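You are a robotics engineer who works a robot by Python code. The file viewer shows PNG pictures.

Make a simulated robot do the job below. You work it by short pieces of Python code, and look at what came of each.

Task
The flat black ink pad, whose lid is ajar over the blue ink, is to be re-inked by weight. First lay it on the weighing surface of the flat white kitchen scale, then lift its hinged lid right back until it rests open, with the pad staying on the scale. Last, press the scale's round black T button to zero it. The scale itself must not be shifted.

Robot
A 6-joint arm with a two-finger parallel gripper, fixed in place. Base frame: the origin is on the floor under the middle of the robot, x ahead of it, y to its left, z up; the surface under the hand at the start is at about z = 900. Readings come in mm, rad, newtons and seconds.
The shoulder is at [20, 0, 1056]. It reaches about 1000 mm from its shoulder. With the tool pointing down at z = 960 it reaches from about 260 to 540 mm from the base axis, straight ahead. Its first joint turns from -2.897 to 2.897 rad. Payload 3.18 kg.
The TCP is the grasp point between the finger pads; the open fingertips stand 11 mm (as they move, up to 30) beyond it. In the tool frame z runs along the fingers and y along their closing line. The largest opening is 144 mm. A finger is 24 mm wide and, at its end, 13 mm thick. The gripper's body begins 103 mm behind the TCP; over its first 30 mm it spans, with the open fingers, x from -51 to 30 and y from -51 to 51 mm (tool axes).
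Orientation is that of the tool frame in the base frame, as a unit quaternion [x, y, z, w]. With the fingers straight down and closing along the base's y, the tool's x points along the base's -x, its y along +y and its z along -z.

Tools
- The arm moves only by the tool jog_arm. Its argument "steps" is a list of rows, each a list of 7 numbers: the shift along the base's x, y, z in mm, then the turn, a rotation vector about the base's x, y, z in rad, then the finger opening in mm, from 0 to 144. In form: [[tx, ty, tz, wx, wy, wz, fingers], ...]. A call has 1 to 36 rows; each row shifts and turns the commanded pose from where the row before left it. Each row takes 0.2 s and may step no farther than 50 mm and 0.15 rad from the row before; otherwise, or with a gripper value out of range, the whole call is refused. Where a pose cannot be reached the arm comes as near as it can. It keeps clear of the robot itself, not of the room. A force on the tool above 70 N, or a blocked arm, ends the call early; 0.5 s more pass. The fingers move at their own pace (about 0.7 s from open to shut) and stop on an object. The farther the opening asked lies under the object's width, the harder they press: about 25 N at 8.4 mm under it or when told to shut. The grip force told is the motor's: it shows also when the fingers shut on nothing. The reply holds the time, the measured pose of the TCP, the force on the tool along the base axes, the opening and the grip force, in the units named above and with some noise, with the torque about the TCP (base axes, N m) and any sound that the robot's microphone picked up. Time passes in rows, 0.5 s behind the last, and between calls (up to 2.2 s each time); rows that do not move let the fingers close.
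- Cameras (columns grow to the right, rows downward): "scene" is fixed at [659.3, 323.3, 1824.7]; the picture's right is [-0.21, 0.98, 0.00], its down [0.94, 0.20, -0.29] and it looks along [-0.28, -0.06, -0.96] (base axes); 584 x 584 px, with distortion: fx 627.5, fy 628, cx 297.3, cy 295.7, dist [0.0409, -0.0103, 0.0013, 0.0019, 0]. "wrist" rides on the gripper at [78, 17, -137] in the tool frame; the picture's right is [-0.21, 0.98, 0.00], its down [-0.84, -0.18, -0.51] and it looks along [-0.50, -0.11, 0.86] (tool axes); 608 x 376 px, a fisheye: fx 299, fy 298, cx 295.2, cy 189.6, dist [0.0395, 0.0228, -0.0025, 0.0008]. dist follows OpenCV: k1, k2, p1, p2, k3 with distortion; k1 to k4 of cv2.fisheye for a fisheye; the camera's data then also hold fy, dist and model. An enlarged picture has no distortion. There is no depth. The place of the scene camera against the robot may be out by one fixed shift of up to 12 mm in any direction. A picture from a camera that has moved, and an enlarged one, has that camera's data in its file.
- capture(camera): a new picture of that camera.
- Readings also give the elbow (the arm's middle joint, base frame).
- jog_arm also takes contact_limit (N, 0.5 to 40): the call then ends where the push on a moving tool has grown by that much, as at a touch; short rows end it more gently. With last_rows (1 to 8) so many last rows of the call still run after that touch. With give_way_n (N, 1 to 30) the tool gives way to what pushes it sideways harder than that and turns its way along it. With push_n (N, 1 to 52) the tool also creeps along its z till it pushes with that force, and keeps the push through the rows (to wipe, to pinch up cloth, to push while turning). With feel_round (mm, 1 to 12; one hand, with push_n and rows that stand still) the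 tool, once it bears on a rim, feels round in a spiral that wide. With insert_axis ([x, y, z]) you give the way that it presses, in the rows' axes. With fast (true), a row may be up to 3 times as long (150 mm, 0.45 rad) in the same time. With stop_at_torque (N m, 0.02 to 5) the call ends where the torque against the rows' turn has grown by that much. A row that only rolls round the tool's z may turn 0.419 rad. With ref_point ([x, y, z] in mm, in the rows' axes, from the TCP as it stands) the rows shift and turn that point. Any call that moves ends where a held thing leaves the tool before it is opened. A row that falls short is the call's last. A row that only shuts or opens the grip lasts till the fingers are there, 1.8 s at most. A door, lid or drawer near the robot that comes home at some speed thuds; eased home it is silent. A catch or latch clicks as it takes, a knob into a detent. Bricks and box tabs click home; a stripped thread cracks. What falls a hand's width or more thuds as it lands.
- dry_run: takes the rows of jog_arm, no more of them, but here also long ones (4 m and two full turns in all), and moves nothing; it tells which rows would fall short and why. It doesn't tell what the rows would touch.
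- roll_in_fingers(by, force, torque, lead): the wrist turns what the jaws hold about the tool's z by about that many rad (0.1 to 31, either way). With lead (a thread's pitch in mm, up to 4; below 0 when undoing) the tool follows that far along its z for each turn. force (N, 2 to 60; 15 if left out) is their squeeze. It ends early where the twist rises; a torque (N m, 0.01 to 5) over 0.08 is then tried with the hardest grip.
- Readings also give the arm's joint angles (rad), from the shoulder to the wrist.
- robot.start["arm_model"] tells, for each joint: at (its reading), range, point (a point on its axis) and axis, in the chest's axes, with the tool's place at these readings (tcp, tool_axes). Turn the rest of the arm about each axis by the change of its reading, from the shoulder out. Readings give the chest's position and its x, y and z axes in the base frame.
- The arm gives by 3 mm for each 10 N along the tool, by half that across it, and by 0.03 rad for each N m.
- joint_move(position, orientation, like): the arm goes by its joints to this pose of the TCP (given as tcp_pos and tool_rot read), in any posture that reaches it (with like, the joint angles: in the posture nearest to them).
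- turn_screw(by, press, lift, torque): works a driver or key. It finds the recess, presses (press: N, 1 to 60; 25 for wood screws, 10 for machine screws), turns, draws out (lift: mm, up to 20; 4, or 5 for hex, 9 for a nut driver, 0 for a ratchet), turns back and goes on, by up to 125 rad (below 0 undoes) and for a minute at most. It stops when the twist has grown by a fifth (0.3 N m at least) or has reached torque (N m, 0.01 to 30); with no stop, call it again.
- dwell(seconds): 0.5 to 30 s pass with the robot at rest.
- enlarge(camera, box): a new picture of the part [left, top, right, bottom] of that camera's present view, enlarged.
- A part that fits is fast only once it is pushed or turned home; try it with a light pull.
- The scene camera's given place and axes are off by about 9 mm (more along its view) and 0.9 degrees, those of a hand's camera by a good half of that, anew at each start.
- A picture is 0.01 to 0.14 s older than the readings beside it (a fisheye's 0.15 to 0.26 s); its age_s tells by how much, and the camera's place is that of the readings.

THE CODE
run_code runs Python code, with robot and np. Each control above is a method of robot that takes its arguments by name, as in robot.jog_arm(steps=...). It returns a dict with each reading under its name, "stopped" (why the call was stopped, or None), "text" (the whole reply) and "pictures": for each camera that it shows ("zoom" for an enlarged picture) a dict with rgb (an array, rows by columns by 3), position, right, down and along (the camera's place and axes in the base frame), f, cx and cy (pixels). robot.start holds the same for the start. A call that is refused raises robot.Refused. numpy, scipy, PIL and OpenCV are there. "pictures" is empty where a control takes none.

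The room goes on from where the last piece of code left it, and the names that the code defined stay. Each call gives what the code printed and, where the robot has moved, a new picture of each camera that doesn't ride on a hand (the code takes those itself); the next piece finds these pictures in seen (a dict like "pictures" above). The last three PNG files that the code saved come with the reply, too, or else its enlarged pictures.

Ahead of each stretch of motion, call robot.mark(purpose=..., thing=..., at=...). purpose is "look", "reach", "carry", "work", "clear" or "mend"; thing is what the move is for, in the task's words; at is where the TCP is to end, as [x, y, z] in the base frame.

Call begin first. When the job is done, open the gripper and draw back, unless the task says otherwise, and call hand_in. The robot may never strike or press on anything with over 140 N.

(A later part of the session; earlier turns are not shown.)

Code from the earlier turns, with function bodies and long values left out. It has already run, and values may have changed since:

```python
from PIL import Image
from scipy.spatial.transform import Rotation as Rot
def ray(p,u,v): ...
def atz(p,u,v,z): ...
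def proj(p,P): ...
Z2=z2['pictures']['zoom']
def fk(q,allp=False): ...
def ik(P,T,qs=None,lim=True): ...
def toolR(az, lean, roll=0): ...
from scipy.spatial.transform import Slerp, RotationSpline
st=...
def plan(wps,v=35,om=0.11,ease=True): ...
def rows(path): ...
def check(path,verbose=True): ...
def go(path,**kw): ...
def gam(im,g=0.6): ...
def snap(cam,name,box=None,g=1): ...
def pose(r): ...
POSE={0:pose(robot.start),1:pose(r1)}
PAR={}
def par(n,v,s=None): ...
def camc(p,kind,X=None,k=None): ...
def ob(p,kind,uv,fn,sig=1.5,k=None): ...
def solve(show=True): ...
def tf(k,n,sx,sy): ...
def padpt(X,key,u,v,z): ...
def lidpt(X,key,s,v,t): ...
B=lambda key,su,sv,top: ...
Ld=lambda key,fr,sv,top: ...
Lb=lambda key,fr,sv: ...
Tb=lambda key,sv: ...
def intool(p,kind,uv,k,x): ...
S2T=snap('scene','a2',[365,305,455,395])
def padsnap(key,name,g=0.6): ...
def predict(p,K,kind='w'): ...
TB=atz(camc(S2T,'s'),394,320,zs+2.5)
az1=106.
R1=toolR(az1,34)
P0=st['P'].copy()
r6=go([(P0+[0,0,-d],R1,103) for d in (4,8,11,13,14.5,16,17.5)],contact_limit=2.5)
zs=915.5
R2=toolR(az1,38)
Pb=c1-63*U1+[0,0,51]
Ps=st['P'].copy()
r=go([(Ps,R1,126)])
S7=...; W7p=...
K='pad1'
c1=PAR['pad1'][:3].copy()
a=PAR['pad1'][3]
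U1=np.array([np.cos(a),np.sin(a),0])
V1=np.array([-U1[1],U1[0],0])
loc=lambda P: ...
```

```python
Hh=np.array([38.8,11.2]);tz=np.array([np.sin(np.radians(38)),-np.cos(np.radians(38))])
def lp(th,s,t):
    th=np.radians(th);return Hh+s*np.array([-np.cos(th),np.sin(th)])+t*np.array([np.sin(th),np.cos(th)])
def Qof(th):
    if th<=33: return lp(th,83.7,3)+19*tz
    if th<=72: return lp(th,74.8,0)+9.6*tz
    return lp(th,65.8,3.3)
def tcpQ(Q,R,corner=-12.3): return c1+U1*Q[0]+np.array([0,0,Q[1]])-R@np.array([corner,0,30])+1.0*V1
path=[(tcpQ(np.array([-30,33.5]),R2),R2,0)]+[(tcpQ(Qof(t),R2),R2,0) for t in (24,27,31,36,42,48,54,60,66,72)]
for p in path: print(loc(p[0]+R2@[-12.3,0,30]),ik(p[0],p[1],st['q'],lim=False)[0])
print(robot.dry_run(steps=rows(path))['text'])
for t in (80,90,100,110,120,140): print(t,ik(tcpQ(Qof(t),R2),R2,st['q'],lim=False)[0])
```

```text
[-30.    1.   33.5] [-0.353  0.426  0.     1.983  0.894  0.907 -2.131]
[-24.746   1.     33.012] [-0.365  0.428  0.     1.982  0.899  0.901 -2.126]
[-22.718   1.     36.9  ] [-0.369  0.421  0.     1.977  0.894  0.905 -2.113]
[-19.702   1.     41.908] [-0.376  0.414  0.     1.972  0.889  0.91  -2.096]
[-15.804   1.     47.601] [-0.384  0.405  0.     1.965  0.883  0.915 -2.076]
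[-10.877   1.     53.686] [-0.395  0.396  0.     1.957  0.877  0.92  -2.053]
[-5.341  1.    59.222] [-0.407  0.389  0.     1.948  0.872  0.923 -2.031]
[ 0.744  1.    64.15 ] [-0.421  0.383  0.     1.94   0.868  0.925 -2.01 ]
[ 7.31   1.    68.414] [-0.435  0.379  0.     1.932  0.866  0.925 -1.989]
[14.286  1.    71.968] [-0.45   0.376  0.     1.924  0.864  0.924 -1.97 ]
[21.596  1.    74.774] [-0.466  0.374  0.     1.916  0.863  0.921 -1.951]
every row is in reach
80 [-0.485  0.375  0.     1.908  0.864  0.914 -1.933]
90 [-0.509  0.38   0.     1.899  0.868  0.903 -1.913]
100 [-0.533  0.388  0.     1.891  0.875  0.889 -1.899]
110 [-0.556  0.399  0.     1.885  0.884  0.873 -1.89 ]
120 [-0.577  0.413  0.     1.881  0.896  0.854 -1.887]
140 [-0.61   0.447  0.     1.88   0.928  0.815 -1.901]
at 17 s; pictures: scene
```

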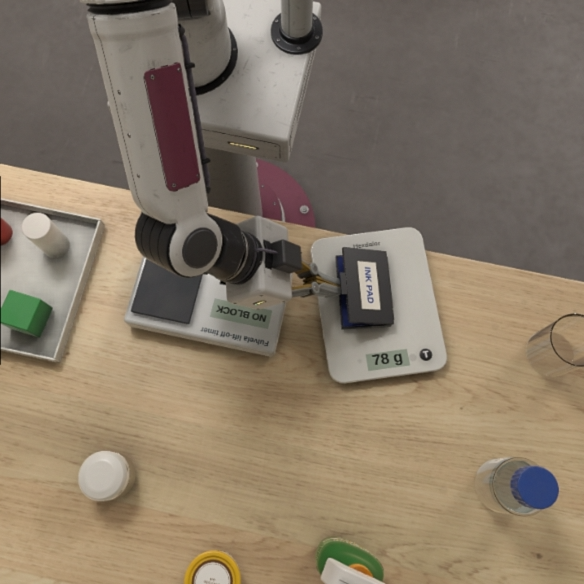

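```python
def Qof(th):
    k=np.interp(th,[24,60],[0,1.8])
    if th<=33: return lp(th,83.7,3)+(19-k)*tz
    if th<=76: return lp(th,74.8,0)+(9.6-k)*tz
    return lp(th,67,3.3)
path=[(tcpQ(np.array([-30.5,33.3]),R2),R2,0),(tcpQ(np.array([-25.5,32.6]),R2),R2,0)]+[(tcpQ(Qof(t),R2),R2,0) for t in (27,31,36,42,48,54,60,66,71)]
robot.mark(purpose='work',thing='hinged lid of the ink pad',at=path[-1][0].tolist())
r8=go(path);POSE[8]=pose(r8)
S8=snap('scene','a0',[305,225,455,375],0.7)
W8=snap('wrist','a1',[170,0,430,200],0.6)
predict(S8,'pad1','s')
```

```text
time_s: 20.1
tcp_pos: [384.6, 360.0, 1005.5]
tool_rot: [0.754, -0.57, -0.261, -0.196]
contact_force: [0.4, 0.5, -0.4]
moment: [0.01, 0.01, 0.01]
width: 0.2
grip_force: 19.4
joint angles: [-0.457, 0.374, 0.0, 1.92, 0.864, 0.925, -1.958]
elbow: [181.6, 77.9, 1408.0]
joints allow a turn about the tool's z of: [4.887, -1.047]
chest position: [0.7, 0.6, 1056.8]
chest axes: [[1.0, 0.0, 0.0], [0.0, 1.0, 0.0], [0.0, 0.0, 1.0]]
err [-0.077 -0.82  -1.132] [ 0.001  0.002 -0.002]
bfn0 [[118.7 127.6]]
bfn1 [[120.4 118. ]]
bff0 [[142.1 407.3]]
bff1 [[144.3 400.7]]
bbn [[308.7 107. ]]
bbf [[338.8 388.9]]
ln0 [[143.3  89.1]]
ln1 [[150.1  84.3]]
lf0 [[168.7 380.4]]
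lf1 [[175.9 376.9]]
tn [[137.3 184. ]]
tf [[144.6 269.7]]
at 20 s; pictures: scene, a0.png, a1.png
```

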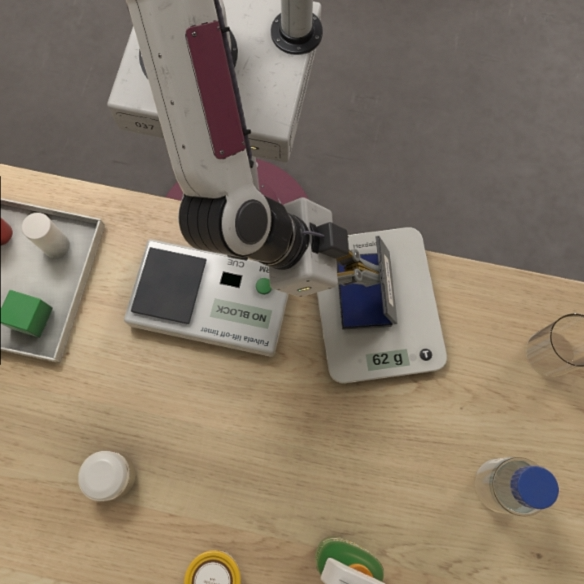

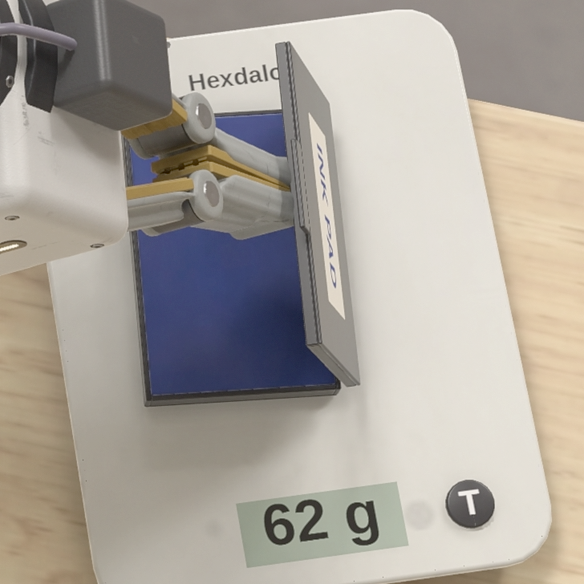

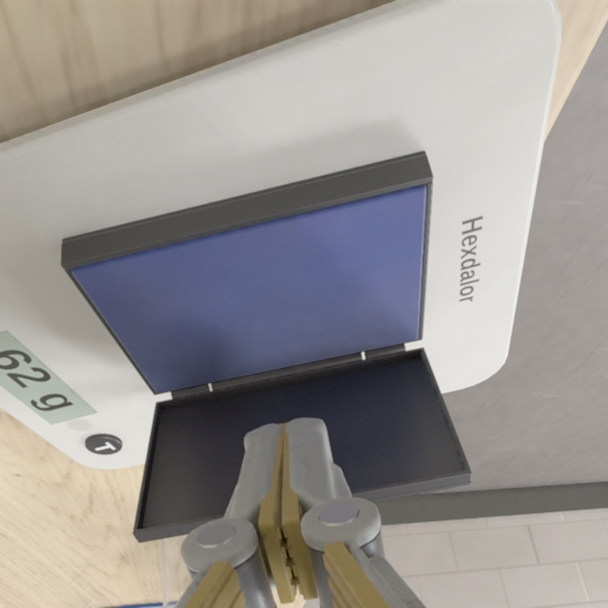

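```python
path=[(tcpQ(Qof(t),R2),R2,0) for t in (75,81,87,93,99,105,110)]
robot.mark(purpose='work',thing='hinged lid of the ink pad',at=path[-1][0].tolist())
r9=go(path);POSE[9]=pose(r9)
S9=snap('scene','a0',[305,225,455,375],0.7)
W9=snap('wrist','a1',[170,0,430,200],0.6)
```

```text
time_s: 22.0
tcp_pos: [372.3, 404.3, 1003.8]
tool_rot: [0.755, -0.569, -0.261, -0.195]
contact_force: [-0.7, -0.3, -0.7]
moment: [0.03, -0.04, -0.02]
width: 0.2
grip_force: 20.1
joint angles: [-0.555, 0.4, 0.0, 1.885, 0.887, 0.873, -1.89]
elbow: [179.6, 97.1, 1403.2]
joints allow a turn about the tool's z of: [4.887, -1.047]
chest position: [0.7, 0.6, 1056.8]
chest axes: [[1.0, 0.0, 0.0], [0.0, 1.0, 0.0], [0.0, 0.0, 1.0]]
err [ 0.16  -0.328 -0.085] [-0.     0.003  0.001]
at 22 s; pictures: scene, a0.png, a1.png
```

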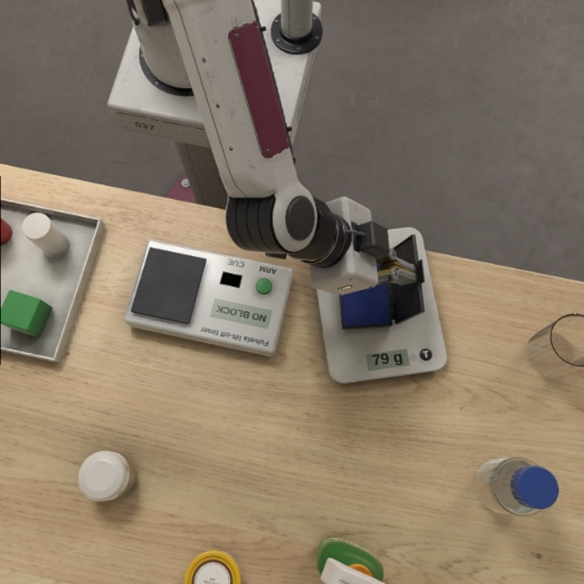

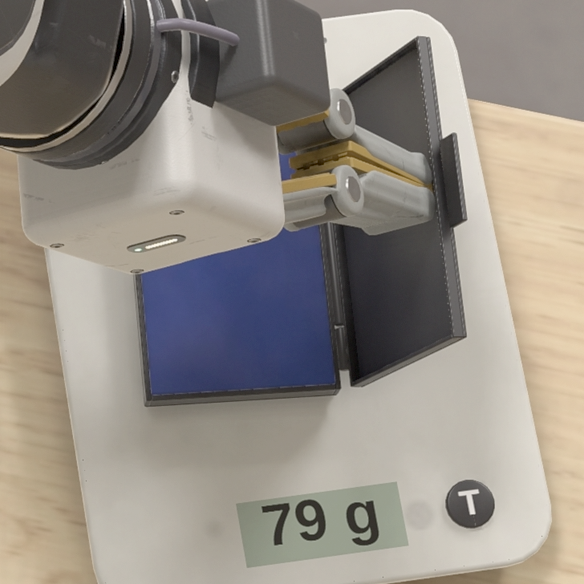

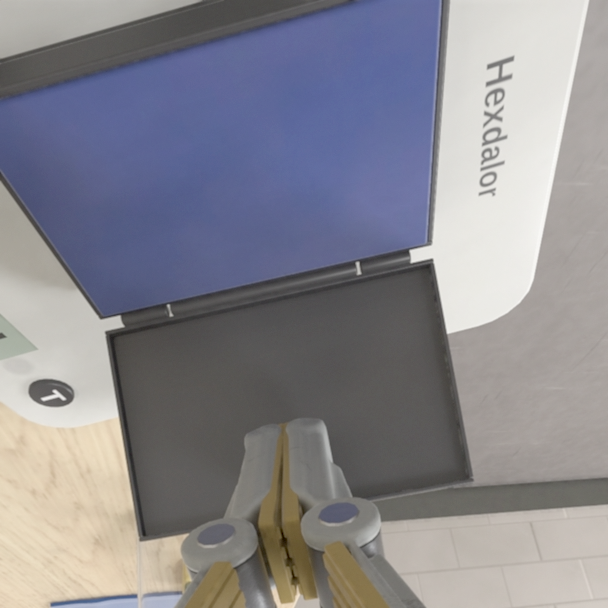

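```python
path=[(tcpQ(lp(t,66.5,3.3),R2),R2,0) for t in (114,119,124)]
robot.mark(purpose='work',thing='hinged lid of the ink pad',at=path[-1][0].tolist())
r10=go(path);POSE[10]=pose(r10)
S10=snap('scene','a0',[305,225,455,375],0.7)
W10=snap('wrist','a1',[170,0,430,200],0.6)
def lidtable(p,ths,kind='s'):
    for th in ths:
        X=dict(PAR);X['pad1']=np.r_[PAR['pad1'][:4],np.radians(th)]
        print(th,proj(camc(p,kind),[Ld('pad1',1,1,0)(X),Ld('pad1',1,-1,0)(X)]).round(1).tolist())
lidtable(S10,(105,110,115,120,125,130))
```

```text
time_s: 23.1
tcp_pos: [368.0, 417.8, 994.9]
tool_rot: [0.755, -0.569, -0.261, -0.195]
contact_force: [0.2, -0.8, 0.3]
moment: [-0.02, 0.02, 0.01]
width: 0.2
grip_force: 19.6
joint angles: [-0.583, 0.419, 0.0, 1.88, 0.904, 0.846, -1.888]
elbow: [177.7, 106.3, 1397.5]
joints allow a turn about the tool's z of: [4.887, -1.047]
chest position: [0.7, 0.6, 1056.8]
chest axes: [[1.0, 0.0, 0.0], [0.0, 1.0, 0.0], [0.0, 0.0, 1.0]]
err [-0.315 -0.197 -0.44 ] [-0.     0.003  0.001]
105 [[398.4, 34.0], [434.1, 336.6]]
110 [[414.9, 35.0], [451.2, 337.0]]
115 [[430.6, 36.6], [467.3, 337.7]]
120 [[445.2, 38.7], [482.3, 338.8]]
125 [[458.7, 41.4], [496.1, 340.4]]
130 [[470.9, 44.5], [508.6, 342.3]]
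at 23 s; pictures: scene, a0.png, a1.png
```

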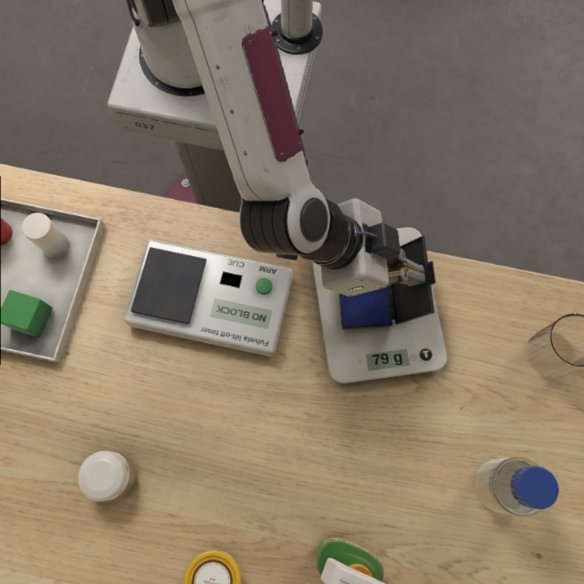

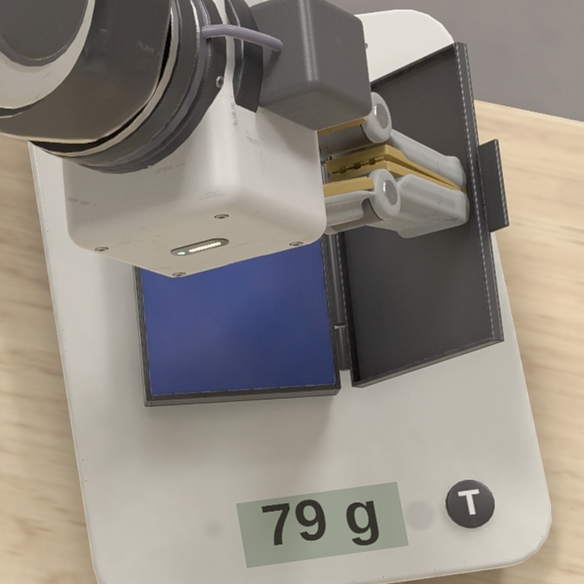

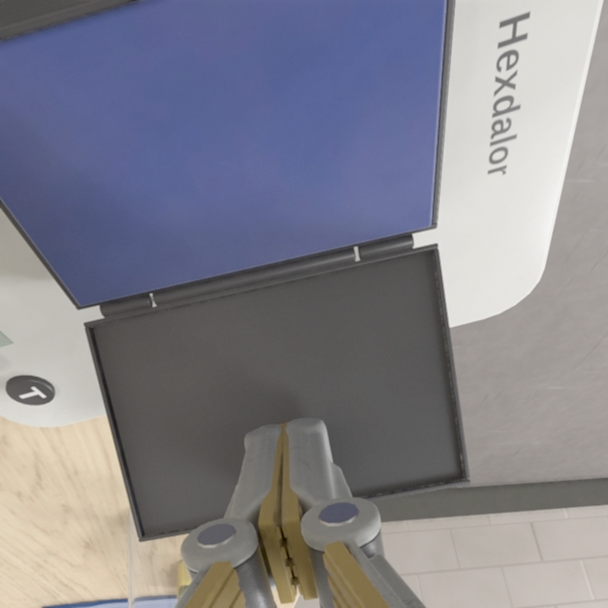

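```python
def arcP(t):
    if t<=142: return tcpQ(lp(t,66.5,3.3),R2)
    return tcpQ(lp(t,66.5-24.6,3.3),R2,12.3)
path=[(arcP(t),R2,0) for t in (128,134,140,145)]
robot.mark(purpose='work',thing='hinged lid of the ink pad',at=path[-1][0].tolist())
r11=go(path);POSE[11]=pose(r11)
S11=snap('scene','a0',[305,225,455,375],0.7)
W11=snap('wrist','a1',[150,0,430,200],0.6)
lidtable(S11,(135,140,145,150,160,170,180,190))
```

```text
time_s: 24.5
tcp_pos: [363.9, 432.2, 979.0]
tool_rot: [0.755, -0.569, -0.261, -0.195]
contact_force: [-0.5, -0.1, -0.3]
moment: [-0.02, 0.01, -0.02]
width: 0.2
grip_force: 19.8
joint angles: [-0.613, 0.454, 0.0, 1.881, 0.939, 0.808, -1.909]
elbow: [188.3, 119.6, 1394.6]
joints allow a turn about the tool's z of: [4.887, -1.047]
chest position: [0.7, 0.6, 1056.8]
chest axes: [[1.0, 0.0, 0.0], [0.0, 1.0, 0.0], [0.0, 0.0, 1.0]]
err [-0.091 -0.867  0.471] [-0.     0.003  0.001]
135 [[481.8, 48.2], [519.6, 344.5]]
140 [[491.2, 52.3], [529.2, 347.1]]
145 [[499.1, 56.7], [537.1, 350.0]]
150 [[505.5, 61.5], [543.5, 353.2]]
160 [[513.5, 71.9], [551.3, 360.1]]
170 [[515.3, 83.2], [552.6, 367.8]]
180 [[510.9, 94.8], [547.6, 375.9]]
190 [[500.9, 106.5], [536.7, 384.1]]
at 24 s; pictures: scene, a0.png, a1.png
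```

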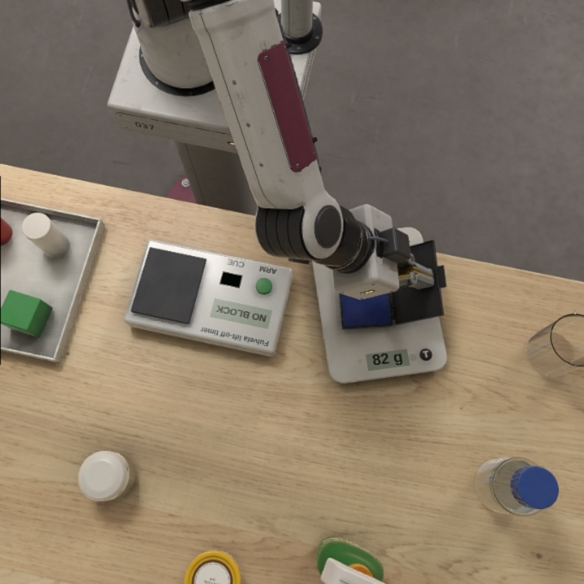

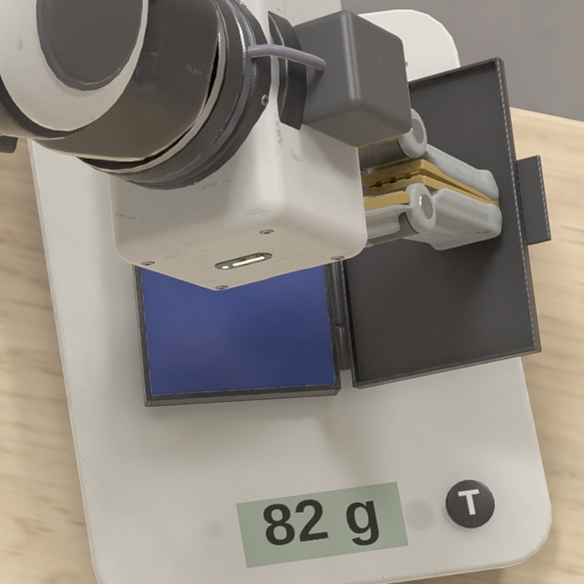

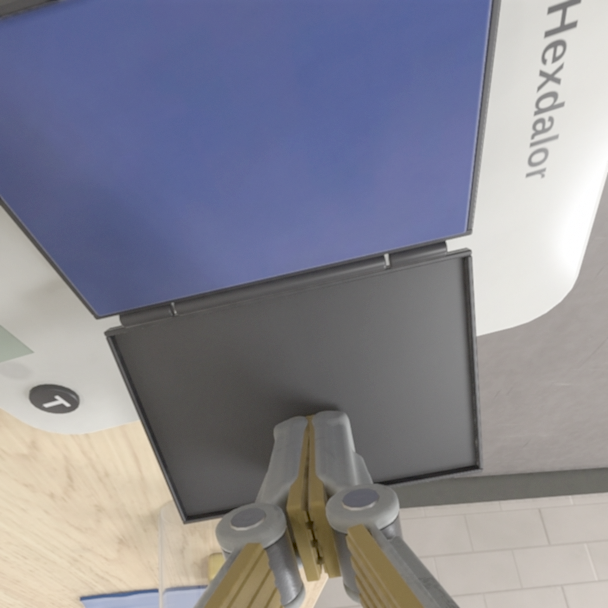

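```python
def arcP(t): return tcpQ(lp(t,np.interp(t,[145,180],[41.9,44]),3.3),R2,12.3)
path=[(arcP(t),R2,0) for t in (150,157,164,170)]
robot.mark(purpose='work',thing='hinged lid of the ink pad',at=path[-1][0].tolist())
r12=go(path);POSE[12]=pose(r12)
S12=snap('scene','a0',[305,225,455,375],0.7)
W12=snap('wrist','a1',[150,0,430,200],0.6)
lidtable(W12,(160,165,170,175,180),'w')
```

```text
time_s: 25.7
tcp_pos: [362.9, 439.0, 961.8]
tool_rot: [0.754, -0.57, -0.261, -0.197]
contact_force: [-0.1, 0.5, -1.2]
moment: [0.02, 0.0, 0.01]
width: 0.2
grip_force: 19.9
joint angles: [-0.627, 0.487, 0.0, 1.887, 0.974, 0.778, -1.948]
elbow: [198.3, 128.7, 1383.8]
joints allow a turn about the tool's z of: [4.887, -1.047]
chest position: [0.7, 0.6, 1056.8]
chest axes: [[1.0, 0.0, 0.0], [0.0, 1.0, 0.0], [0.0, 0.0, 1.0]]
err [ 0.862 -0.892  0.314] [ 0.003  0.001 -0.003]
160 [[481.7, 478.8], [190.7, 529.5]]
165 [[477.2, 465.6], [192.2, 516.1]]
170 [[472.9, 451.9], [193.0, 502.4]]
175 [[468.8, 437.9], [193.3, 488.5]]
180 [[465.0, 423.5], [193.1, 474.2]]
at 26 s; pictures: scene, a0.png, a1.png
```

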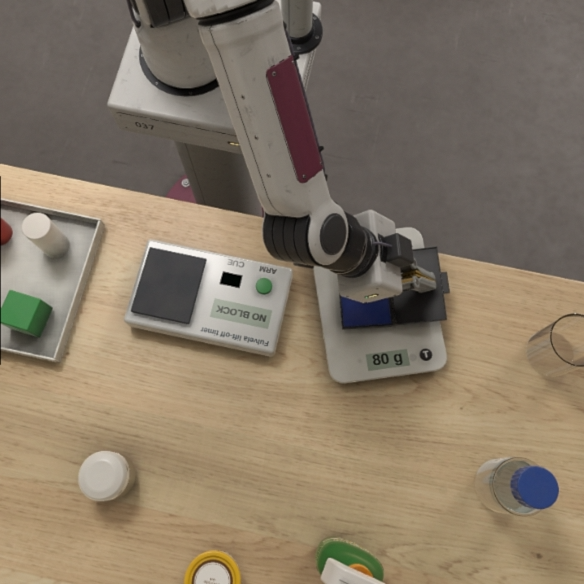

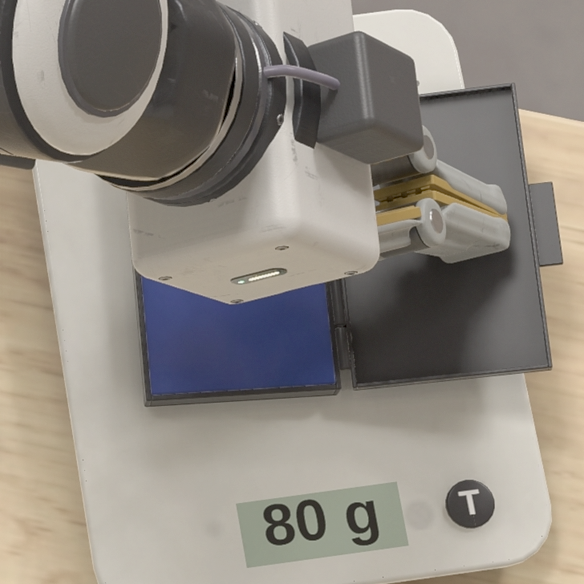

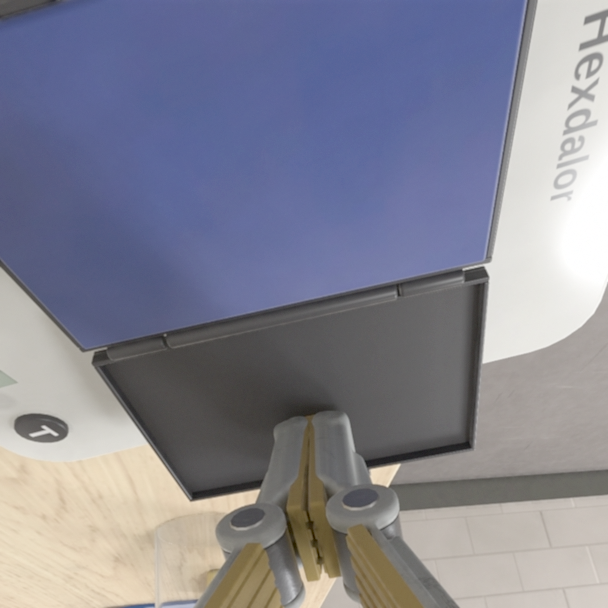

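```python
path=[(arcP(t),R2,0) for t in (174,178,180.5,182)]
robot.mark(purpose='work',thing='hinged lid of the ink pad',at=path[-1][0].tolist())
r13=go(path,contact_limit=2.5);POSE[13]=pose(r13)
S13=snap('scene','a0',[305,225,455,375],0.7)
W13=snap('wrist','a1',[150,0,430,200],0.6)
lidtable(W13,(175,180,185),'w')
print(proj(camc(W13,'w'),[B('pad1',1,1,1)(PAR),B('pad1',1,-1,1)(PAR)]))
```

```text
time_s: 26.9
tcp_pos: [363.1, 441.3, 952.4]
tool_rot: [0.754, -0.57, -0.262, -0.197]
contact_force: [0.6, 0.3, 0.3]
moment: [0.02, 0.02, 0.01]
width: 0.2
grip_force: 20.1
joint angles: [-0.628, 0.504, 0.0, 1.89, 0.991, 0.766, -1.969]
elbow: [199.4, 132.1, 1383.3]
joints allow a turn about the tool's z of: [4.887, -1.047]
chest position: [0.7, 0.6, 1056.8]
chest axes: [[1.0, 0.0, 0.0], [0.0, 1.0, 0.0], [0.0, 0.0, 1.0]]
err [1.212 0.885 0.034] [ 0.004  0.003 -0.003]
175 [[475.8, 456.9], [193.8, 508.3]]
180 [[471.7, 441.9], [193.5, 493.5]]
185 [[467.8, 426.6], [192.7, 478.6]]
[[501.95  296.681]
 [ 82.068 387.096]]
at 27 s; pictures: scene, a0.png, a1.png
```

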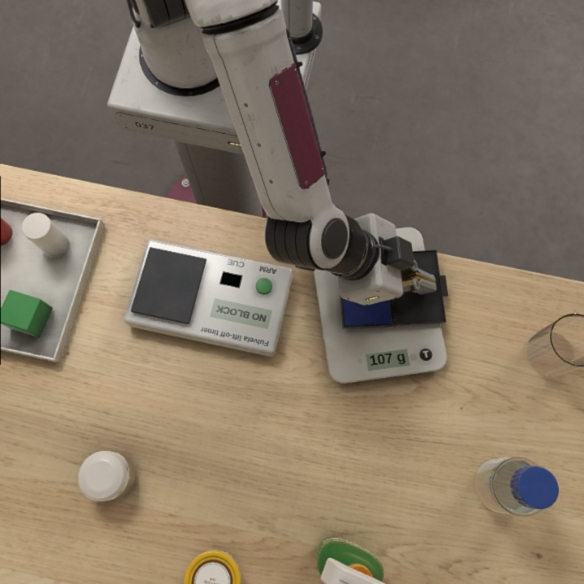

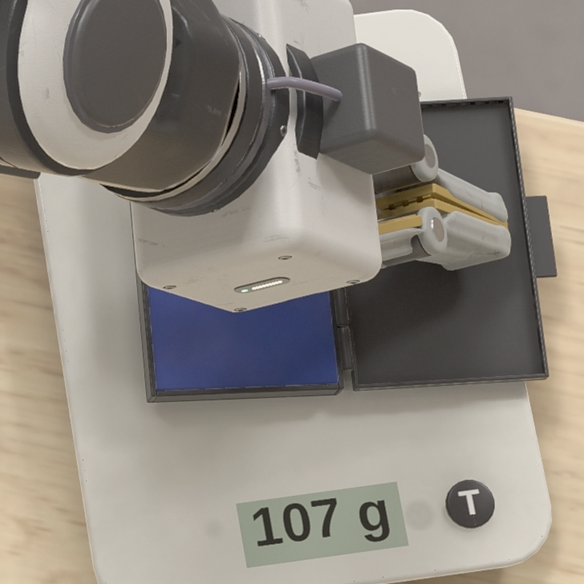

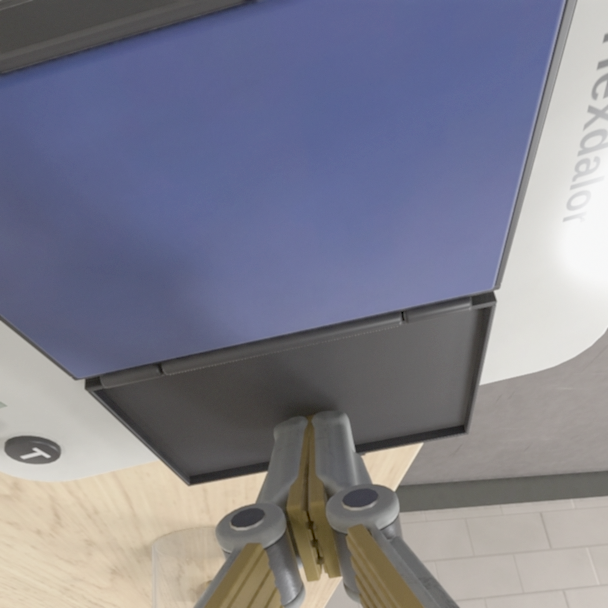

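```python
par('T',TB)
for k,p,uv in [(8,W8,(104,445)),(9,W9,(51,394)),(10,W10,(30,391)),(11,W11,(54,400)),(12,W12,(41,430)),(13,W13,(32,452))]:
    par(f'e{k}',np.zeros(6),[.5,.5,.5,.002,.002,.002]);ob(p,'w',uv,lambda X:X['T'],2,k)
ob(S2T,'s',(395,320),lambda X:X['T'],2)
solve(['T','zs','pad1'])
TB=PAR['T'].copy()
azT=82;R3=toolR(azT,22)
tipE=np.array([10.5,0,30])
PT=TB-R3@tipE
Pc=st['P'].copy();sl=Slerp([0,1],Rot.from_matrix([R2,R3]))
path=[(Pc+[0,0,2],R2,0),(Pc+[0,0,6],R2,0)]
sv=dict(st);st['P']=path[-1][0]
path+=plan([(Pc+[6,1,20],sl(0.05).as_matrix(),0),(PT+[-16,-6,26],sl(0.88).as_matrix(),0),(PT+[0,0,9],R3,0)],v=20,om=0.09)
st.update(sv)
check(path)
print([ (p[0]+p[1]@tipE).round(0).tolist() for p in path])
```

```text
rms 0.47184972493457583 []
zs [914.468] +- [1.316]
pad1 [383.912 368.995 915.105   1.848   0.426] +- [0.488 0.79  1.121 0.003 0.006]
T [457.099 474.209 915.472] +- [0.518 1.057 1.116]
[361.9 440.4 954.4] [-0.631  0.497  0.     1.892  0.985  0.766 -1.961] 0.0
[361.9 440.4 958.4] [-0.631  0.491  0.     1.888  0.976  0.772 -1.949] 0.0
[363.9 440.7 965. ] [-0.632  0.481  0.     1.878  0.955  0.778 -1.914] 0.0
[369.7 441.8 972.4] [-0.637  0.472  0.     1.856  0.912  0.775 -1.84 ] 0.0
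[382.  445.3 972.8] [-0.654  0.477  0.     1.82   0.834  0.742 -1.691] 0.0
[397.4 450.6 973. ] [-0.671  0.493  0.     1.766  0.738  0.722 -1.526] 0.0
[414.2 456.7 973.2] [-0.687  0.517  0.     1.7    0.629  0.717 -1.351] 0.0
[430.4 462.8 973.2] [-0.704  0.546  0.     1.629  0.517  0.726 -1.175] 0.0
[444.5 468.1 971.9] [-0.718  0.577  0.     1.562  0.42   0.743 -1.026] 0.0
[453.3 471.3 961.4] [-0.722  0.609  0.     1.532  0.385  0.738 -0.973] 0.0
[456.9 472.7 956.2] [-0.724  0.624  0.     1.519  0.371  0.735 -0.951] 0.0
every row is in reach
[[359.0, 450.0, 924.0], [359.0, 450.0, 928.0], [361.0, 450.0, 935.0], [367.0, 451.0, 942.0], [380.0, 453.0, 942.0], [396.0, 457.0, 942.0], [414.0, 462.0, 942.0], [430.0, 466.0, 942.0], [445.0, 470.0, 940.0], [453.0, 473.0, 930.0], [457.0, 474.0, 924.0]]
at 27 s; pictures: scene
```

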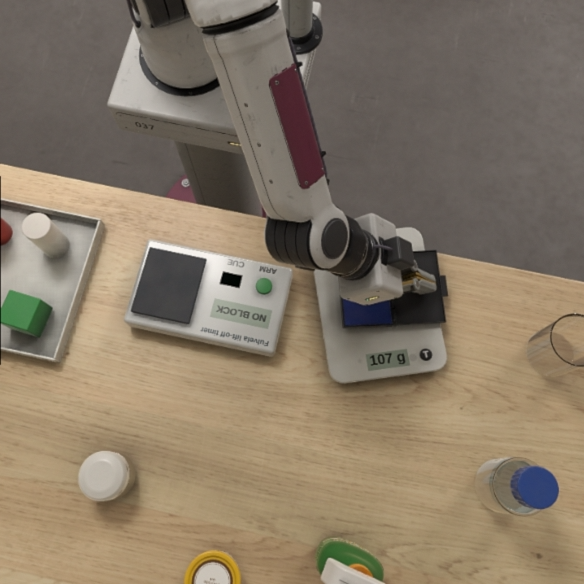

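```python
robot.mark(purpose='reach',thing="scale's round black T button",at=path[-1][0].tolist())
r14=go(path);POSE[14]=pose(r14)
S14=snap('scene','a0',[305,235,465,395],0.7)
W14=snap('wrist','a1',[220,70,360,190],0.8)
e=POSE[14][0]+POSE[14][1]@tipE;print(e,TB,proj(camc(W14,'w'),[TB,e]))
```

```text
time_s: 29.6
tcp_pos: [456.4, 472.9, 958.0]
tool_rot: [-0.642, 0.743, 0.124, 0.141]
contact_force: [0.2, 0.5, 0.2]
moment: [-0.03, 0.02, 0.01]
width: 0.2
grip_force: 19.7
joint angles: [-0.724, 0.625, 0.0, 1.513, 0.365, 0.744, -0.942]
elbow: [217.7, 175.7, 1355.5]
joints allow a turn about the tool's z of: [3.84, -1.92]
chest position: [0.7, 0.6, 1056.8]
chest axes: [[1.0, 0.0, 0.0], [0.0, 1.0, 0.0], [0.0, 0.0, 1.0]]
err [-0.489  0.179  1.779] [-0.006  0.004 -0.005]
[456.488 474.21  926.243] [457.099 474.209 915.472] [[308.728 331.294]
 [316.933 378.735]]
at 30 s; pictures: scene, a0.png, a1.png
```

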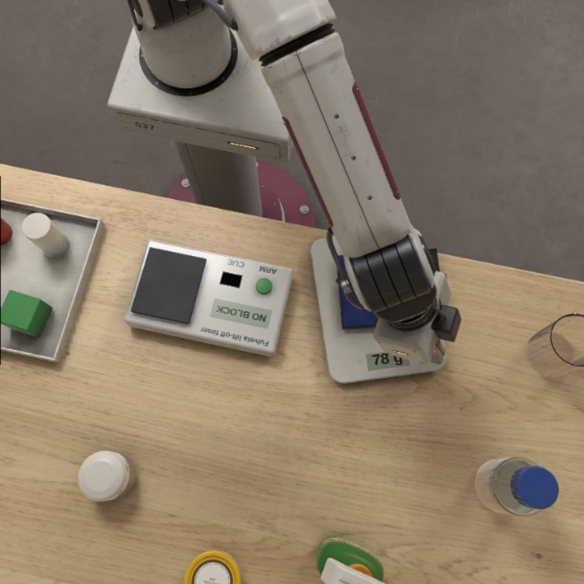

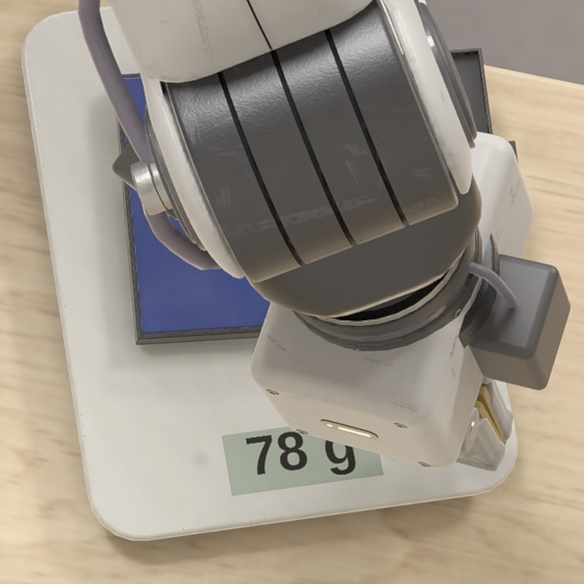

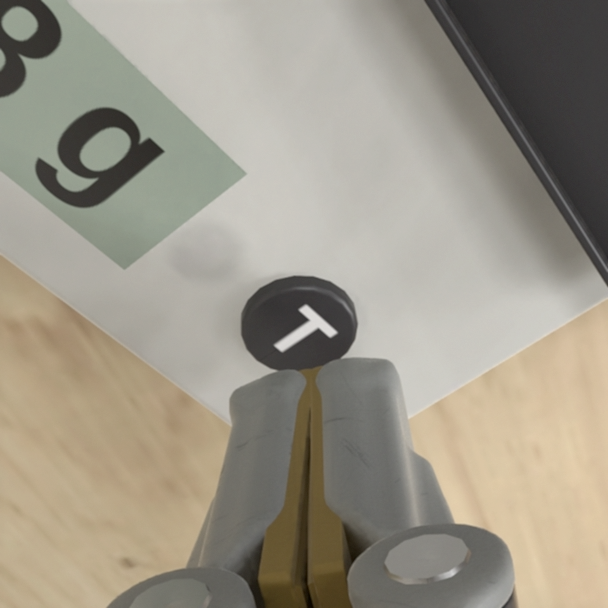

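```python
robot.mark(purpose='work',thing="scale's round black T button",at=(PT+[1.3,0,-2]).tolist())
steps=[[1.3,-0.2,-4,0,0,0,0],[0,0,-3,0,0,0,0]]+[[0,0,-1.5,0,0,0,0]]*5+[[0,0,7,0,0,0,0],[0,0,8,0,0,0,0]]
r15=robot.jog_arm(steps=steps,contact_limit=5,last_rows=2);print(r15['text'])
st.update(P=np.array(r15['tcp_pos'],float),q=np.array(r15['joint angles']))
S15=snap('scene','a0',[305,235,465,395],0.7)
W15=snap('wrist','a1',g=0.8)
```

```text
time_s: 32.4
tcp_pos: [457.6, 472.3, 961.4]
tool_rot: [-0.643, 0.742, 0.124, 0.142]
contact_force: [0.6, 0.8, 0.4]
moment: [-0.03, 0.01, 0.0]
width: 0.2
grip_force: 19.8
joint angles: [-0.724, 0.621, 0.0, 1.503, 0.358, 0.756, -0.934]
elbow: [214.3, 171.6, 1355.0]
joints allow a turn about the tool's z of: [3.84, -2.094]
a touch in row 7; it went on from row 8
chest position: [0.7, 0.6, 1056.8]
chest axes: [[1.0, 0.0, 0.0], [0.0, 1.0, 0.0], [0.0, 0.0, 1.0]]
heard: click
at 32 s; pictures: scene, a0.png, a1.png
```

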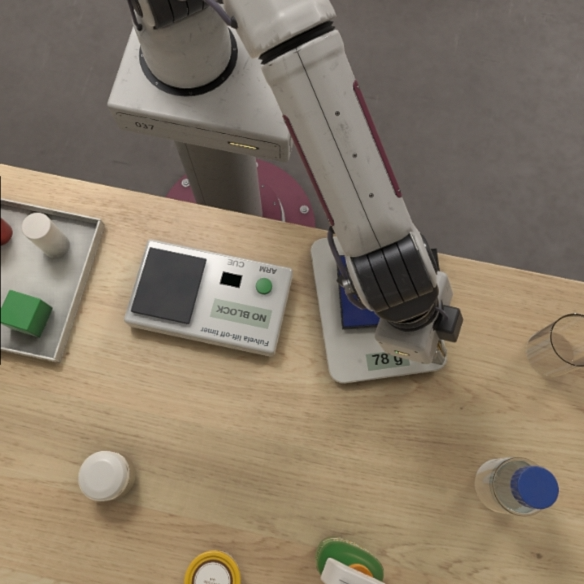

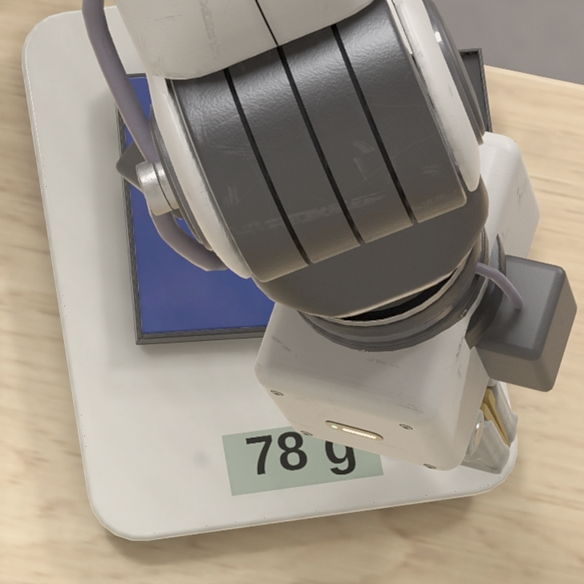

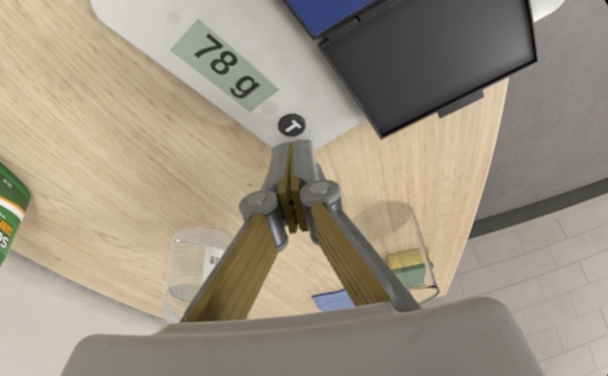

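```python
r=robot.dwell(seconds=1.5);print(r['text'])
W16=snap('wrist','a1',g=0.8)
```

```text
time_s: 33.9
tcp_pos: [457.9, 472.2, 961.6]
tool_rot: [-0.643, 0.742, 0.124, 0.142]
contact_force: [0.2, 0.0, -0.1]
mean force: [0.23, -0.14, 0.01]
moment: [-0.02, -0.03, 0.02]
width: 0.2
grip_force: 19.9
joint angles: [-0.724, 0.621, 0.0, 1.503, 0.36, 0.756, -0.934]
elbow: [214.3, 171.6, 1355.0]
chest position: [0.7, 0.6, 1056.8]
chest axes: [[1.0, 0.0, 0.0], [0.0, 1.0, 0.0], [0.0, 0.0, 1.0]]
at 34 s; pictures: scene, a1.png
```

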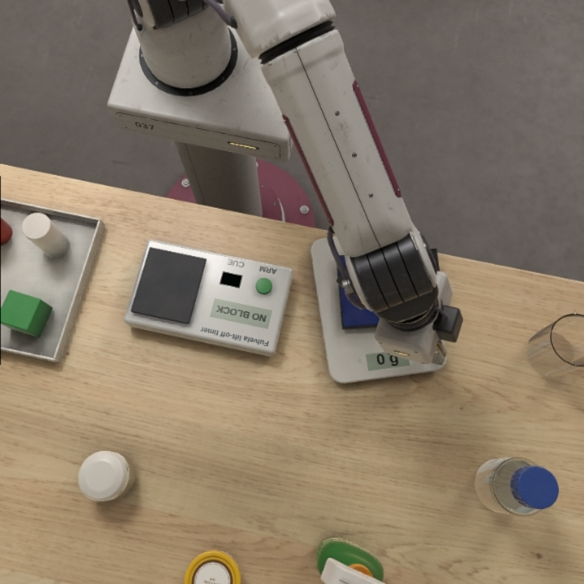

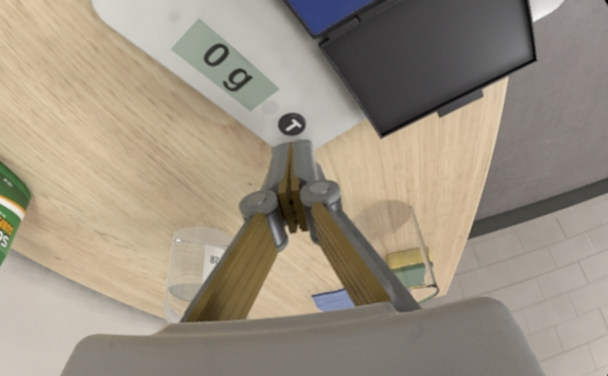

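```python
Pe=np.array([475,320,1055.])
path=plan([(st['P']+[-3,-25,45],toolR(78,24),30),(Pe,toolR(55,26),144)],v=35)
d=robot.dry_run(steps=rows(path))['text'];print(d)
if 'every row is in reach' in d:
    robot.mark(purpose='clear',thing='kitchen scale',at=Pe.tolist())
    r17=go(path)
    S17=snap('scene','a0',[285,210,475,400])
    Image.fromarray(((S17['rgb'].astype(float)+Z2['rgb'])/2).astype(np.uint8)).save('a1.png')
    W17=snap('wrist','a2',g=0.8)
```

```text
every row is in reach
time_s: 36.1
tcp_pos: [476.2, 321.3, 1056.3]
tool_rot: [-0.449, 0.865, 0.106, 0.198]
contact_force: [0.6, -0.3, 0.0]
moment: [0.02, 0.0, 0.0]
width: 143.7
grip_force: 0.1
joint angles: [-0.522, 0.258, 0.0, 1.822, 0.312, 0.67, -0.646]
elbow: [137.1, 66.7, 1427.7]
joints allow a turn about the tool's z of: [3.665, -2.269]
chest position: [0.7, 0.6, 1056.8]
chest axes: [[1.0, 0.0, 0.0], [0.0, 1.0, 0.0], [0.0, 0.0, 1.0]]
err [1.2 1.3 1.3] [ 0.003  0.005 -0.001]
at 36 s; pictures: scene, a0.png, a1.png, a2.png
```

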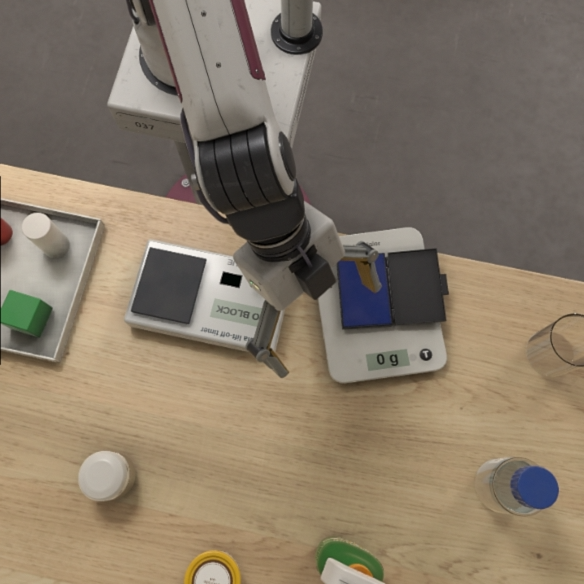

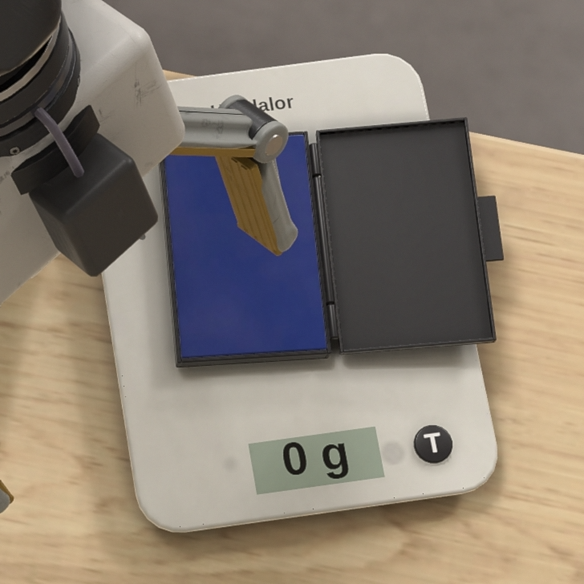

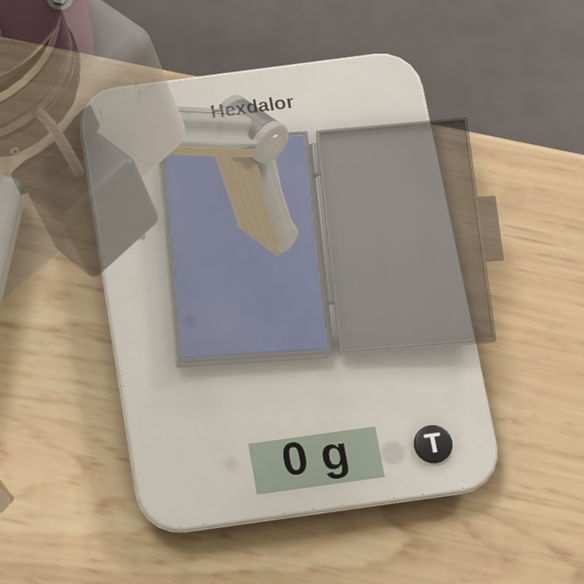

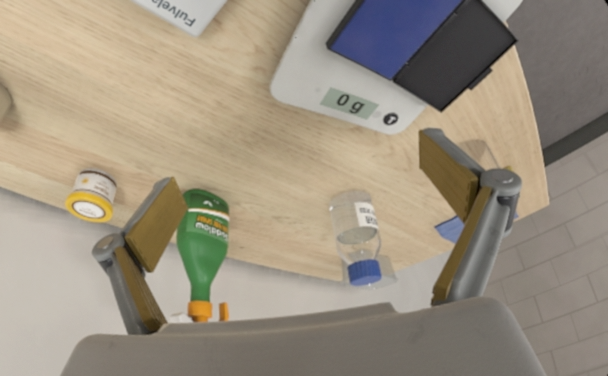

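Request:
hand_in()

```text
Handed in.
```

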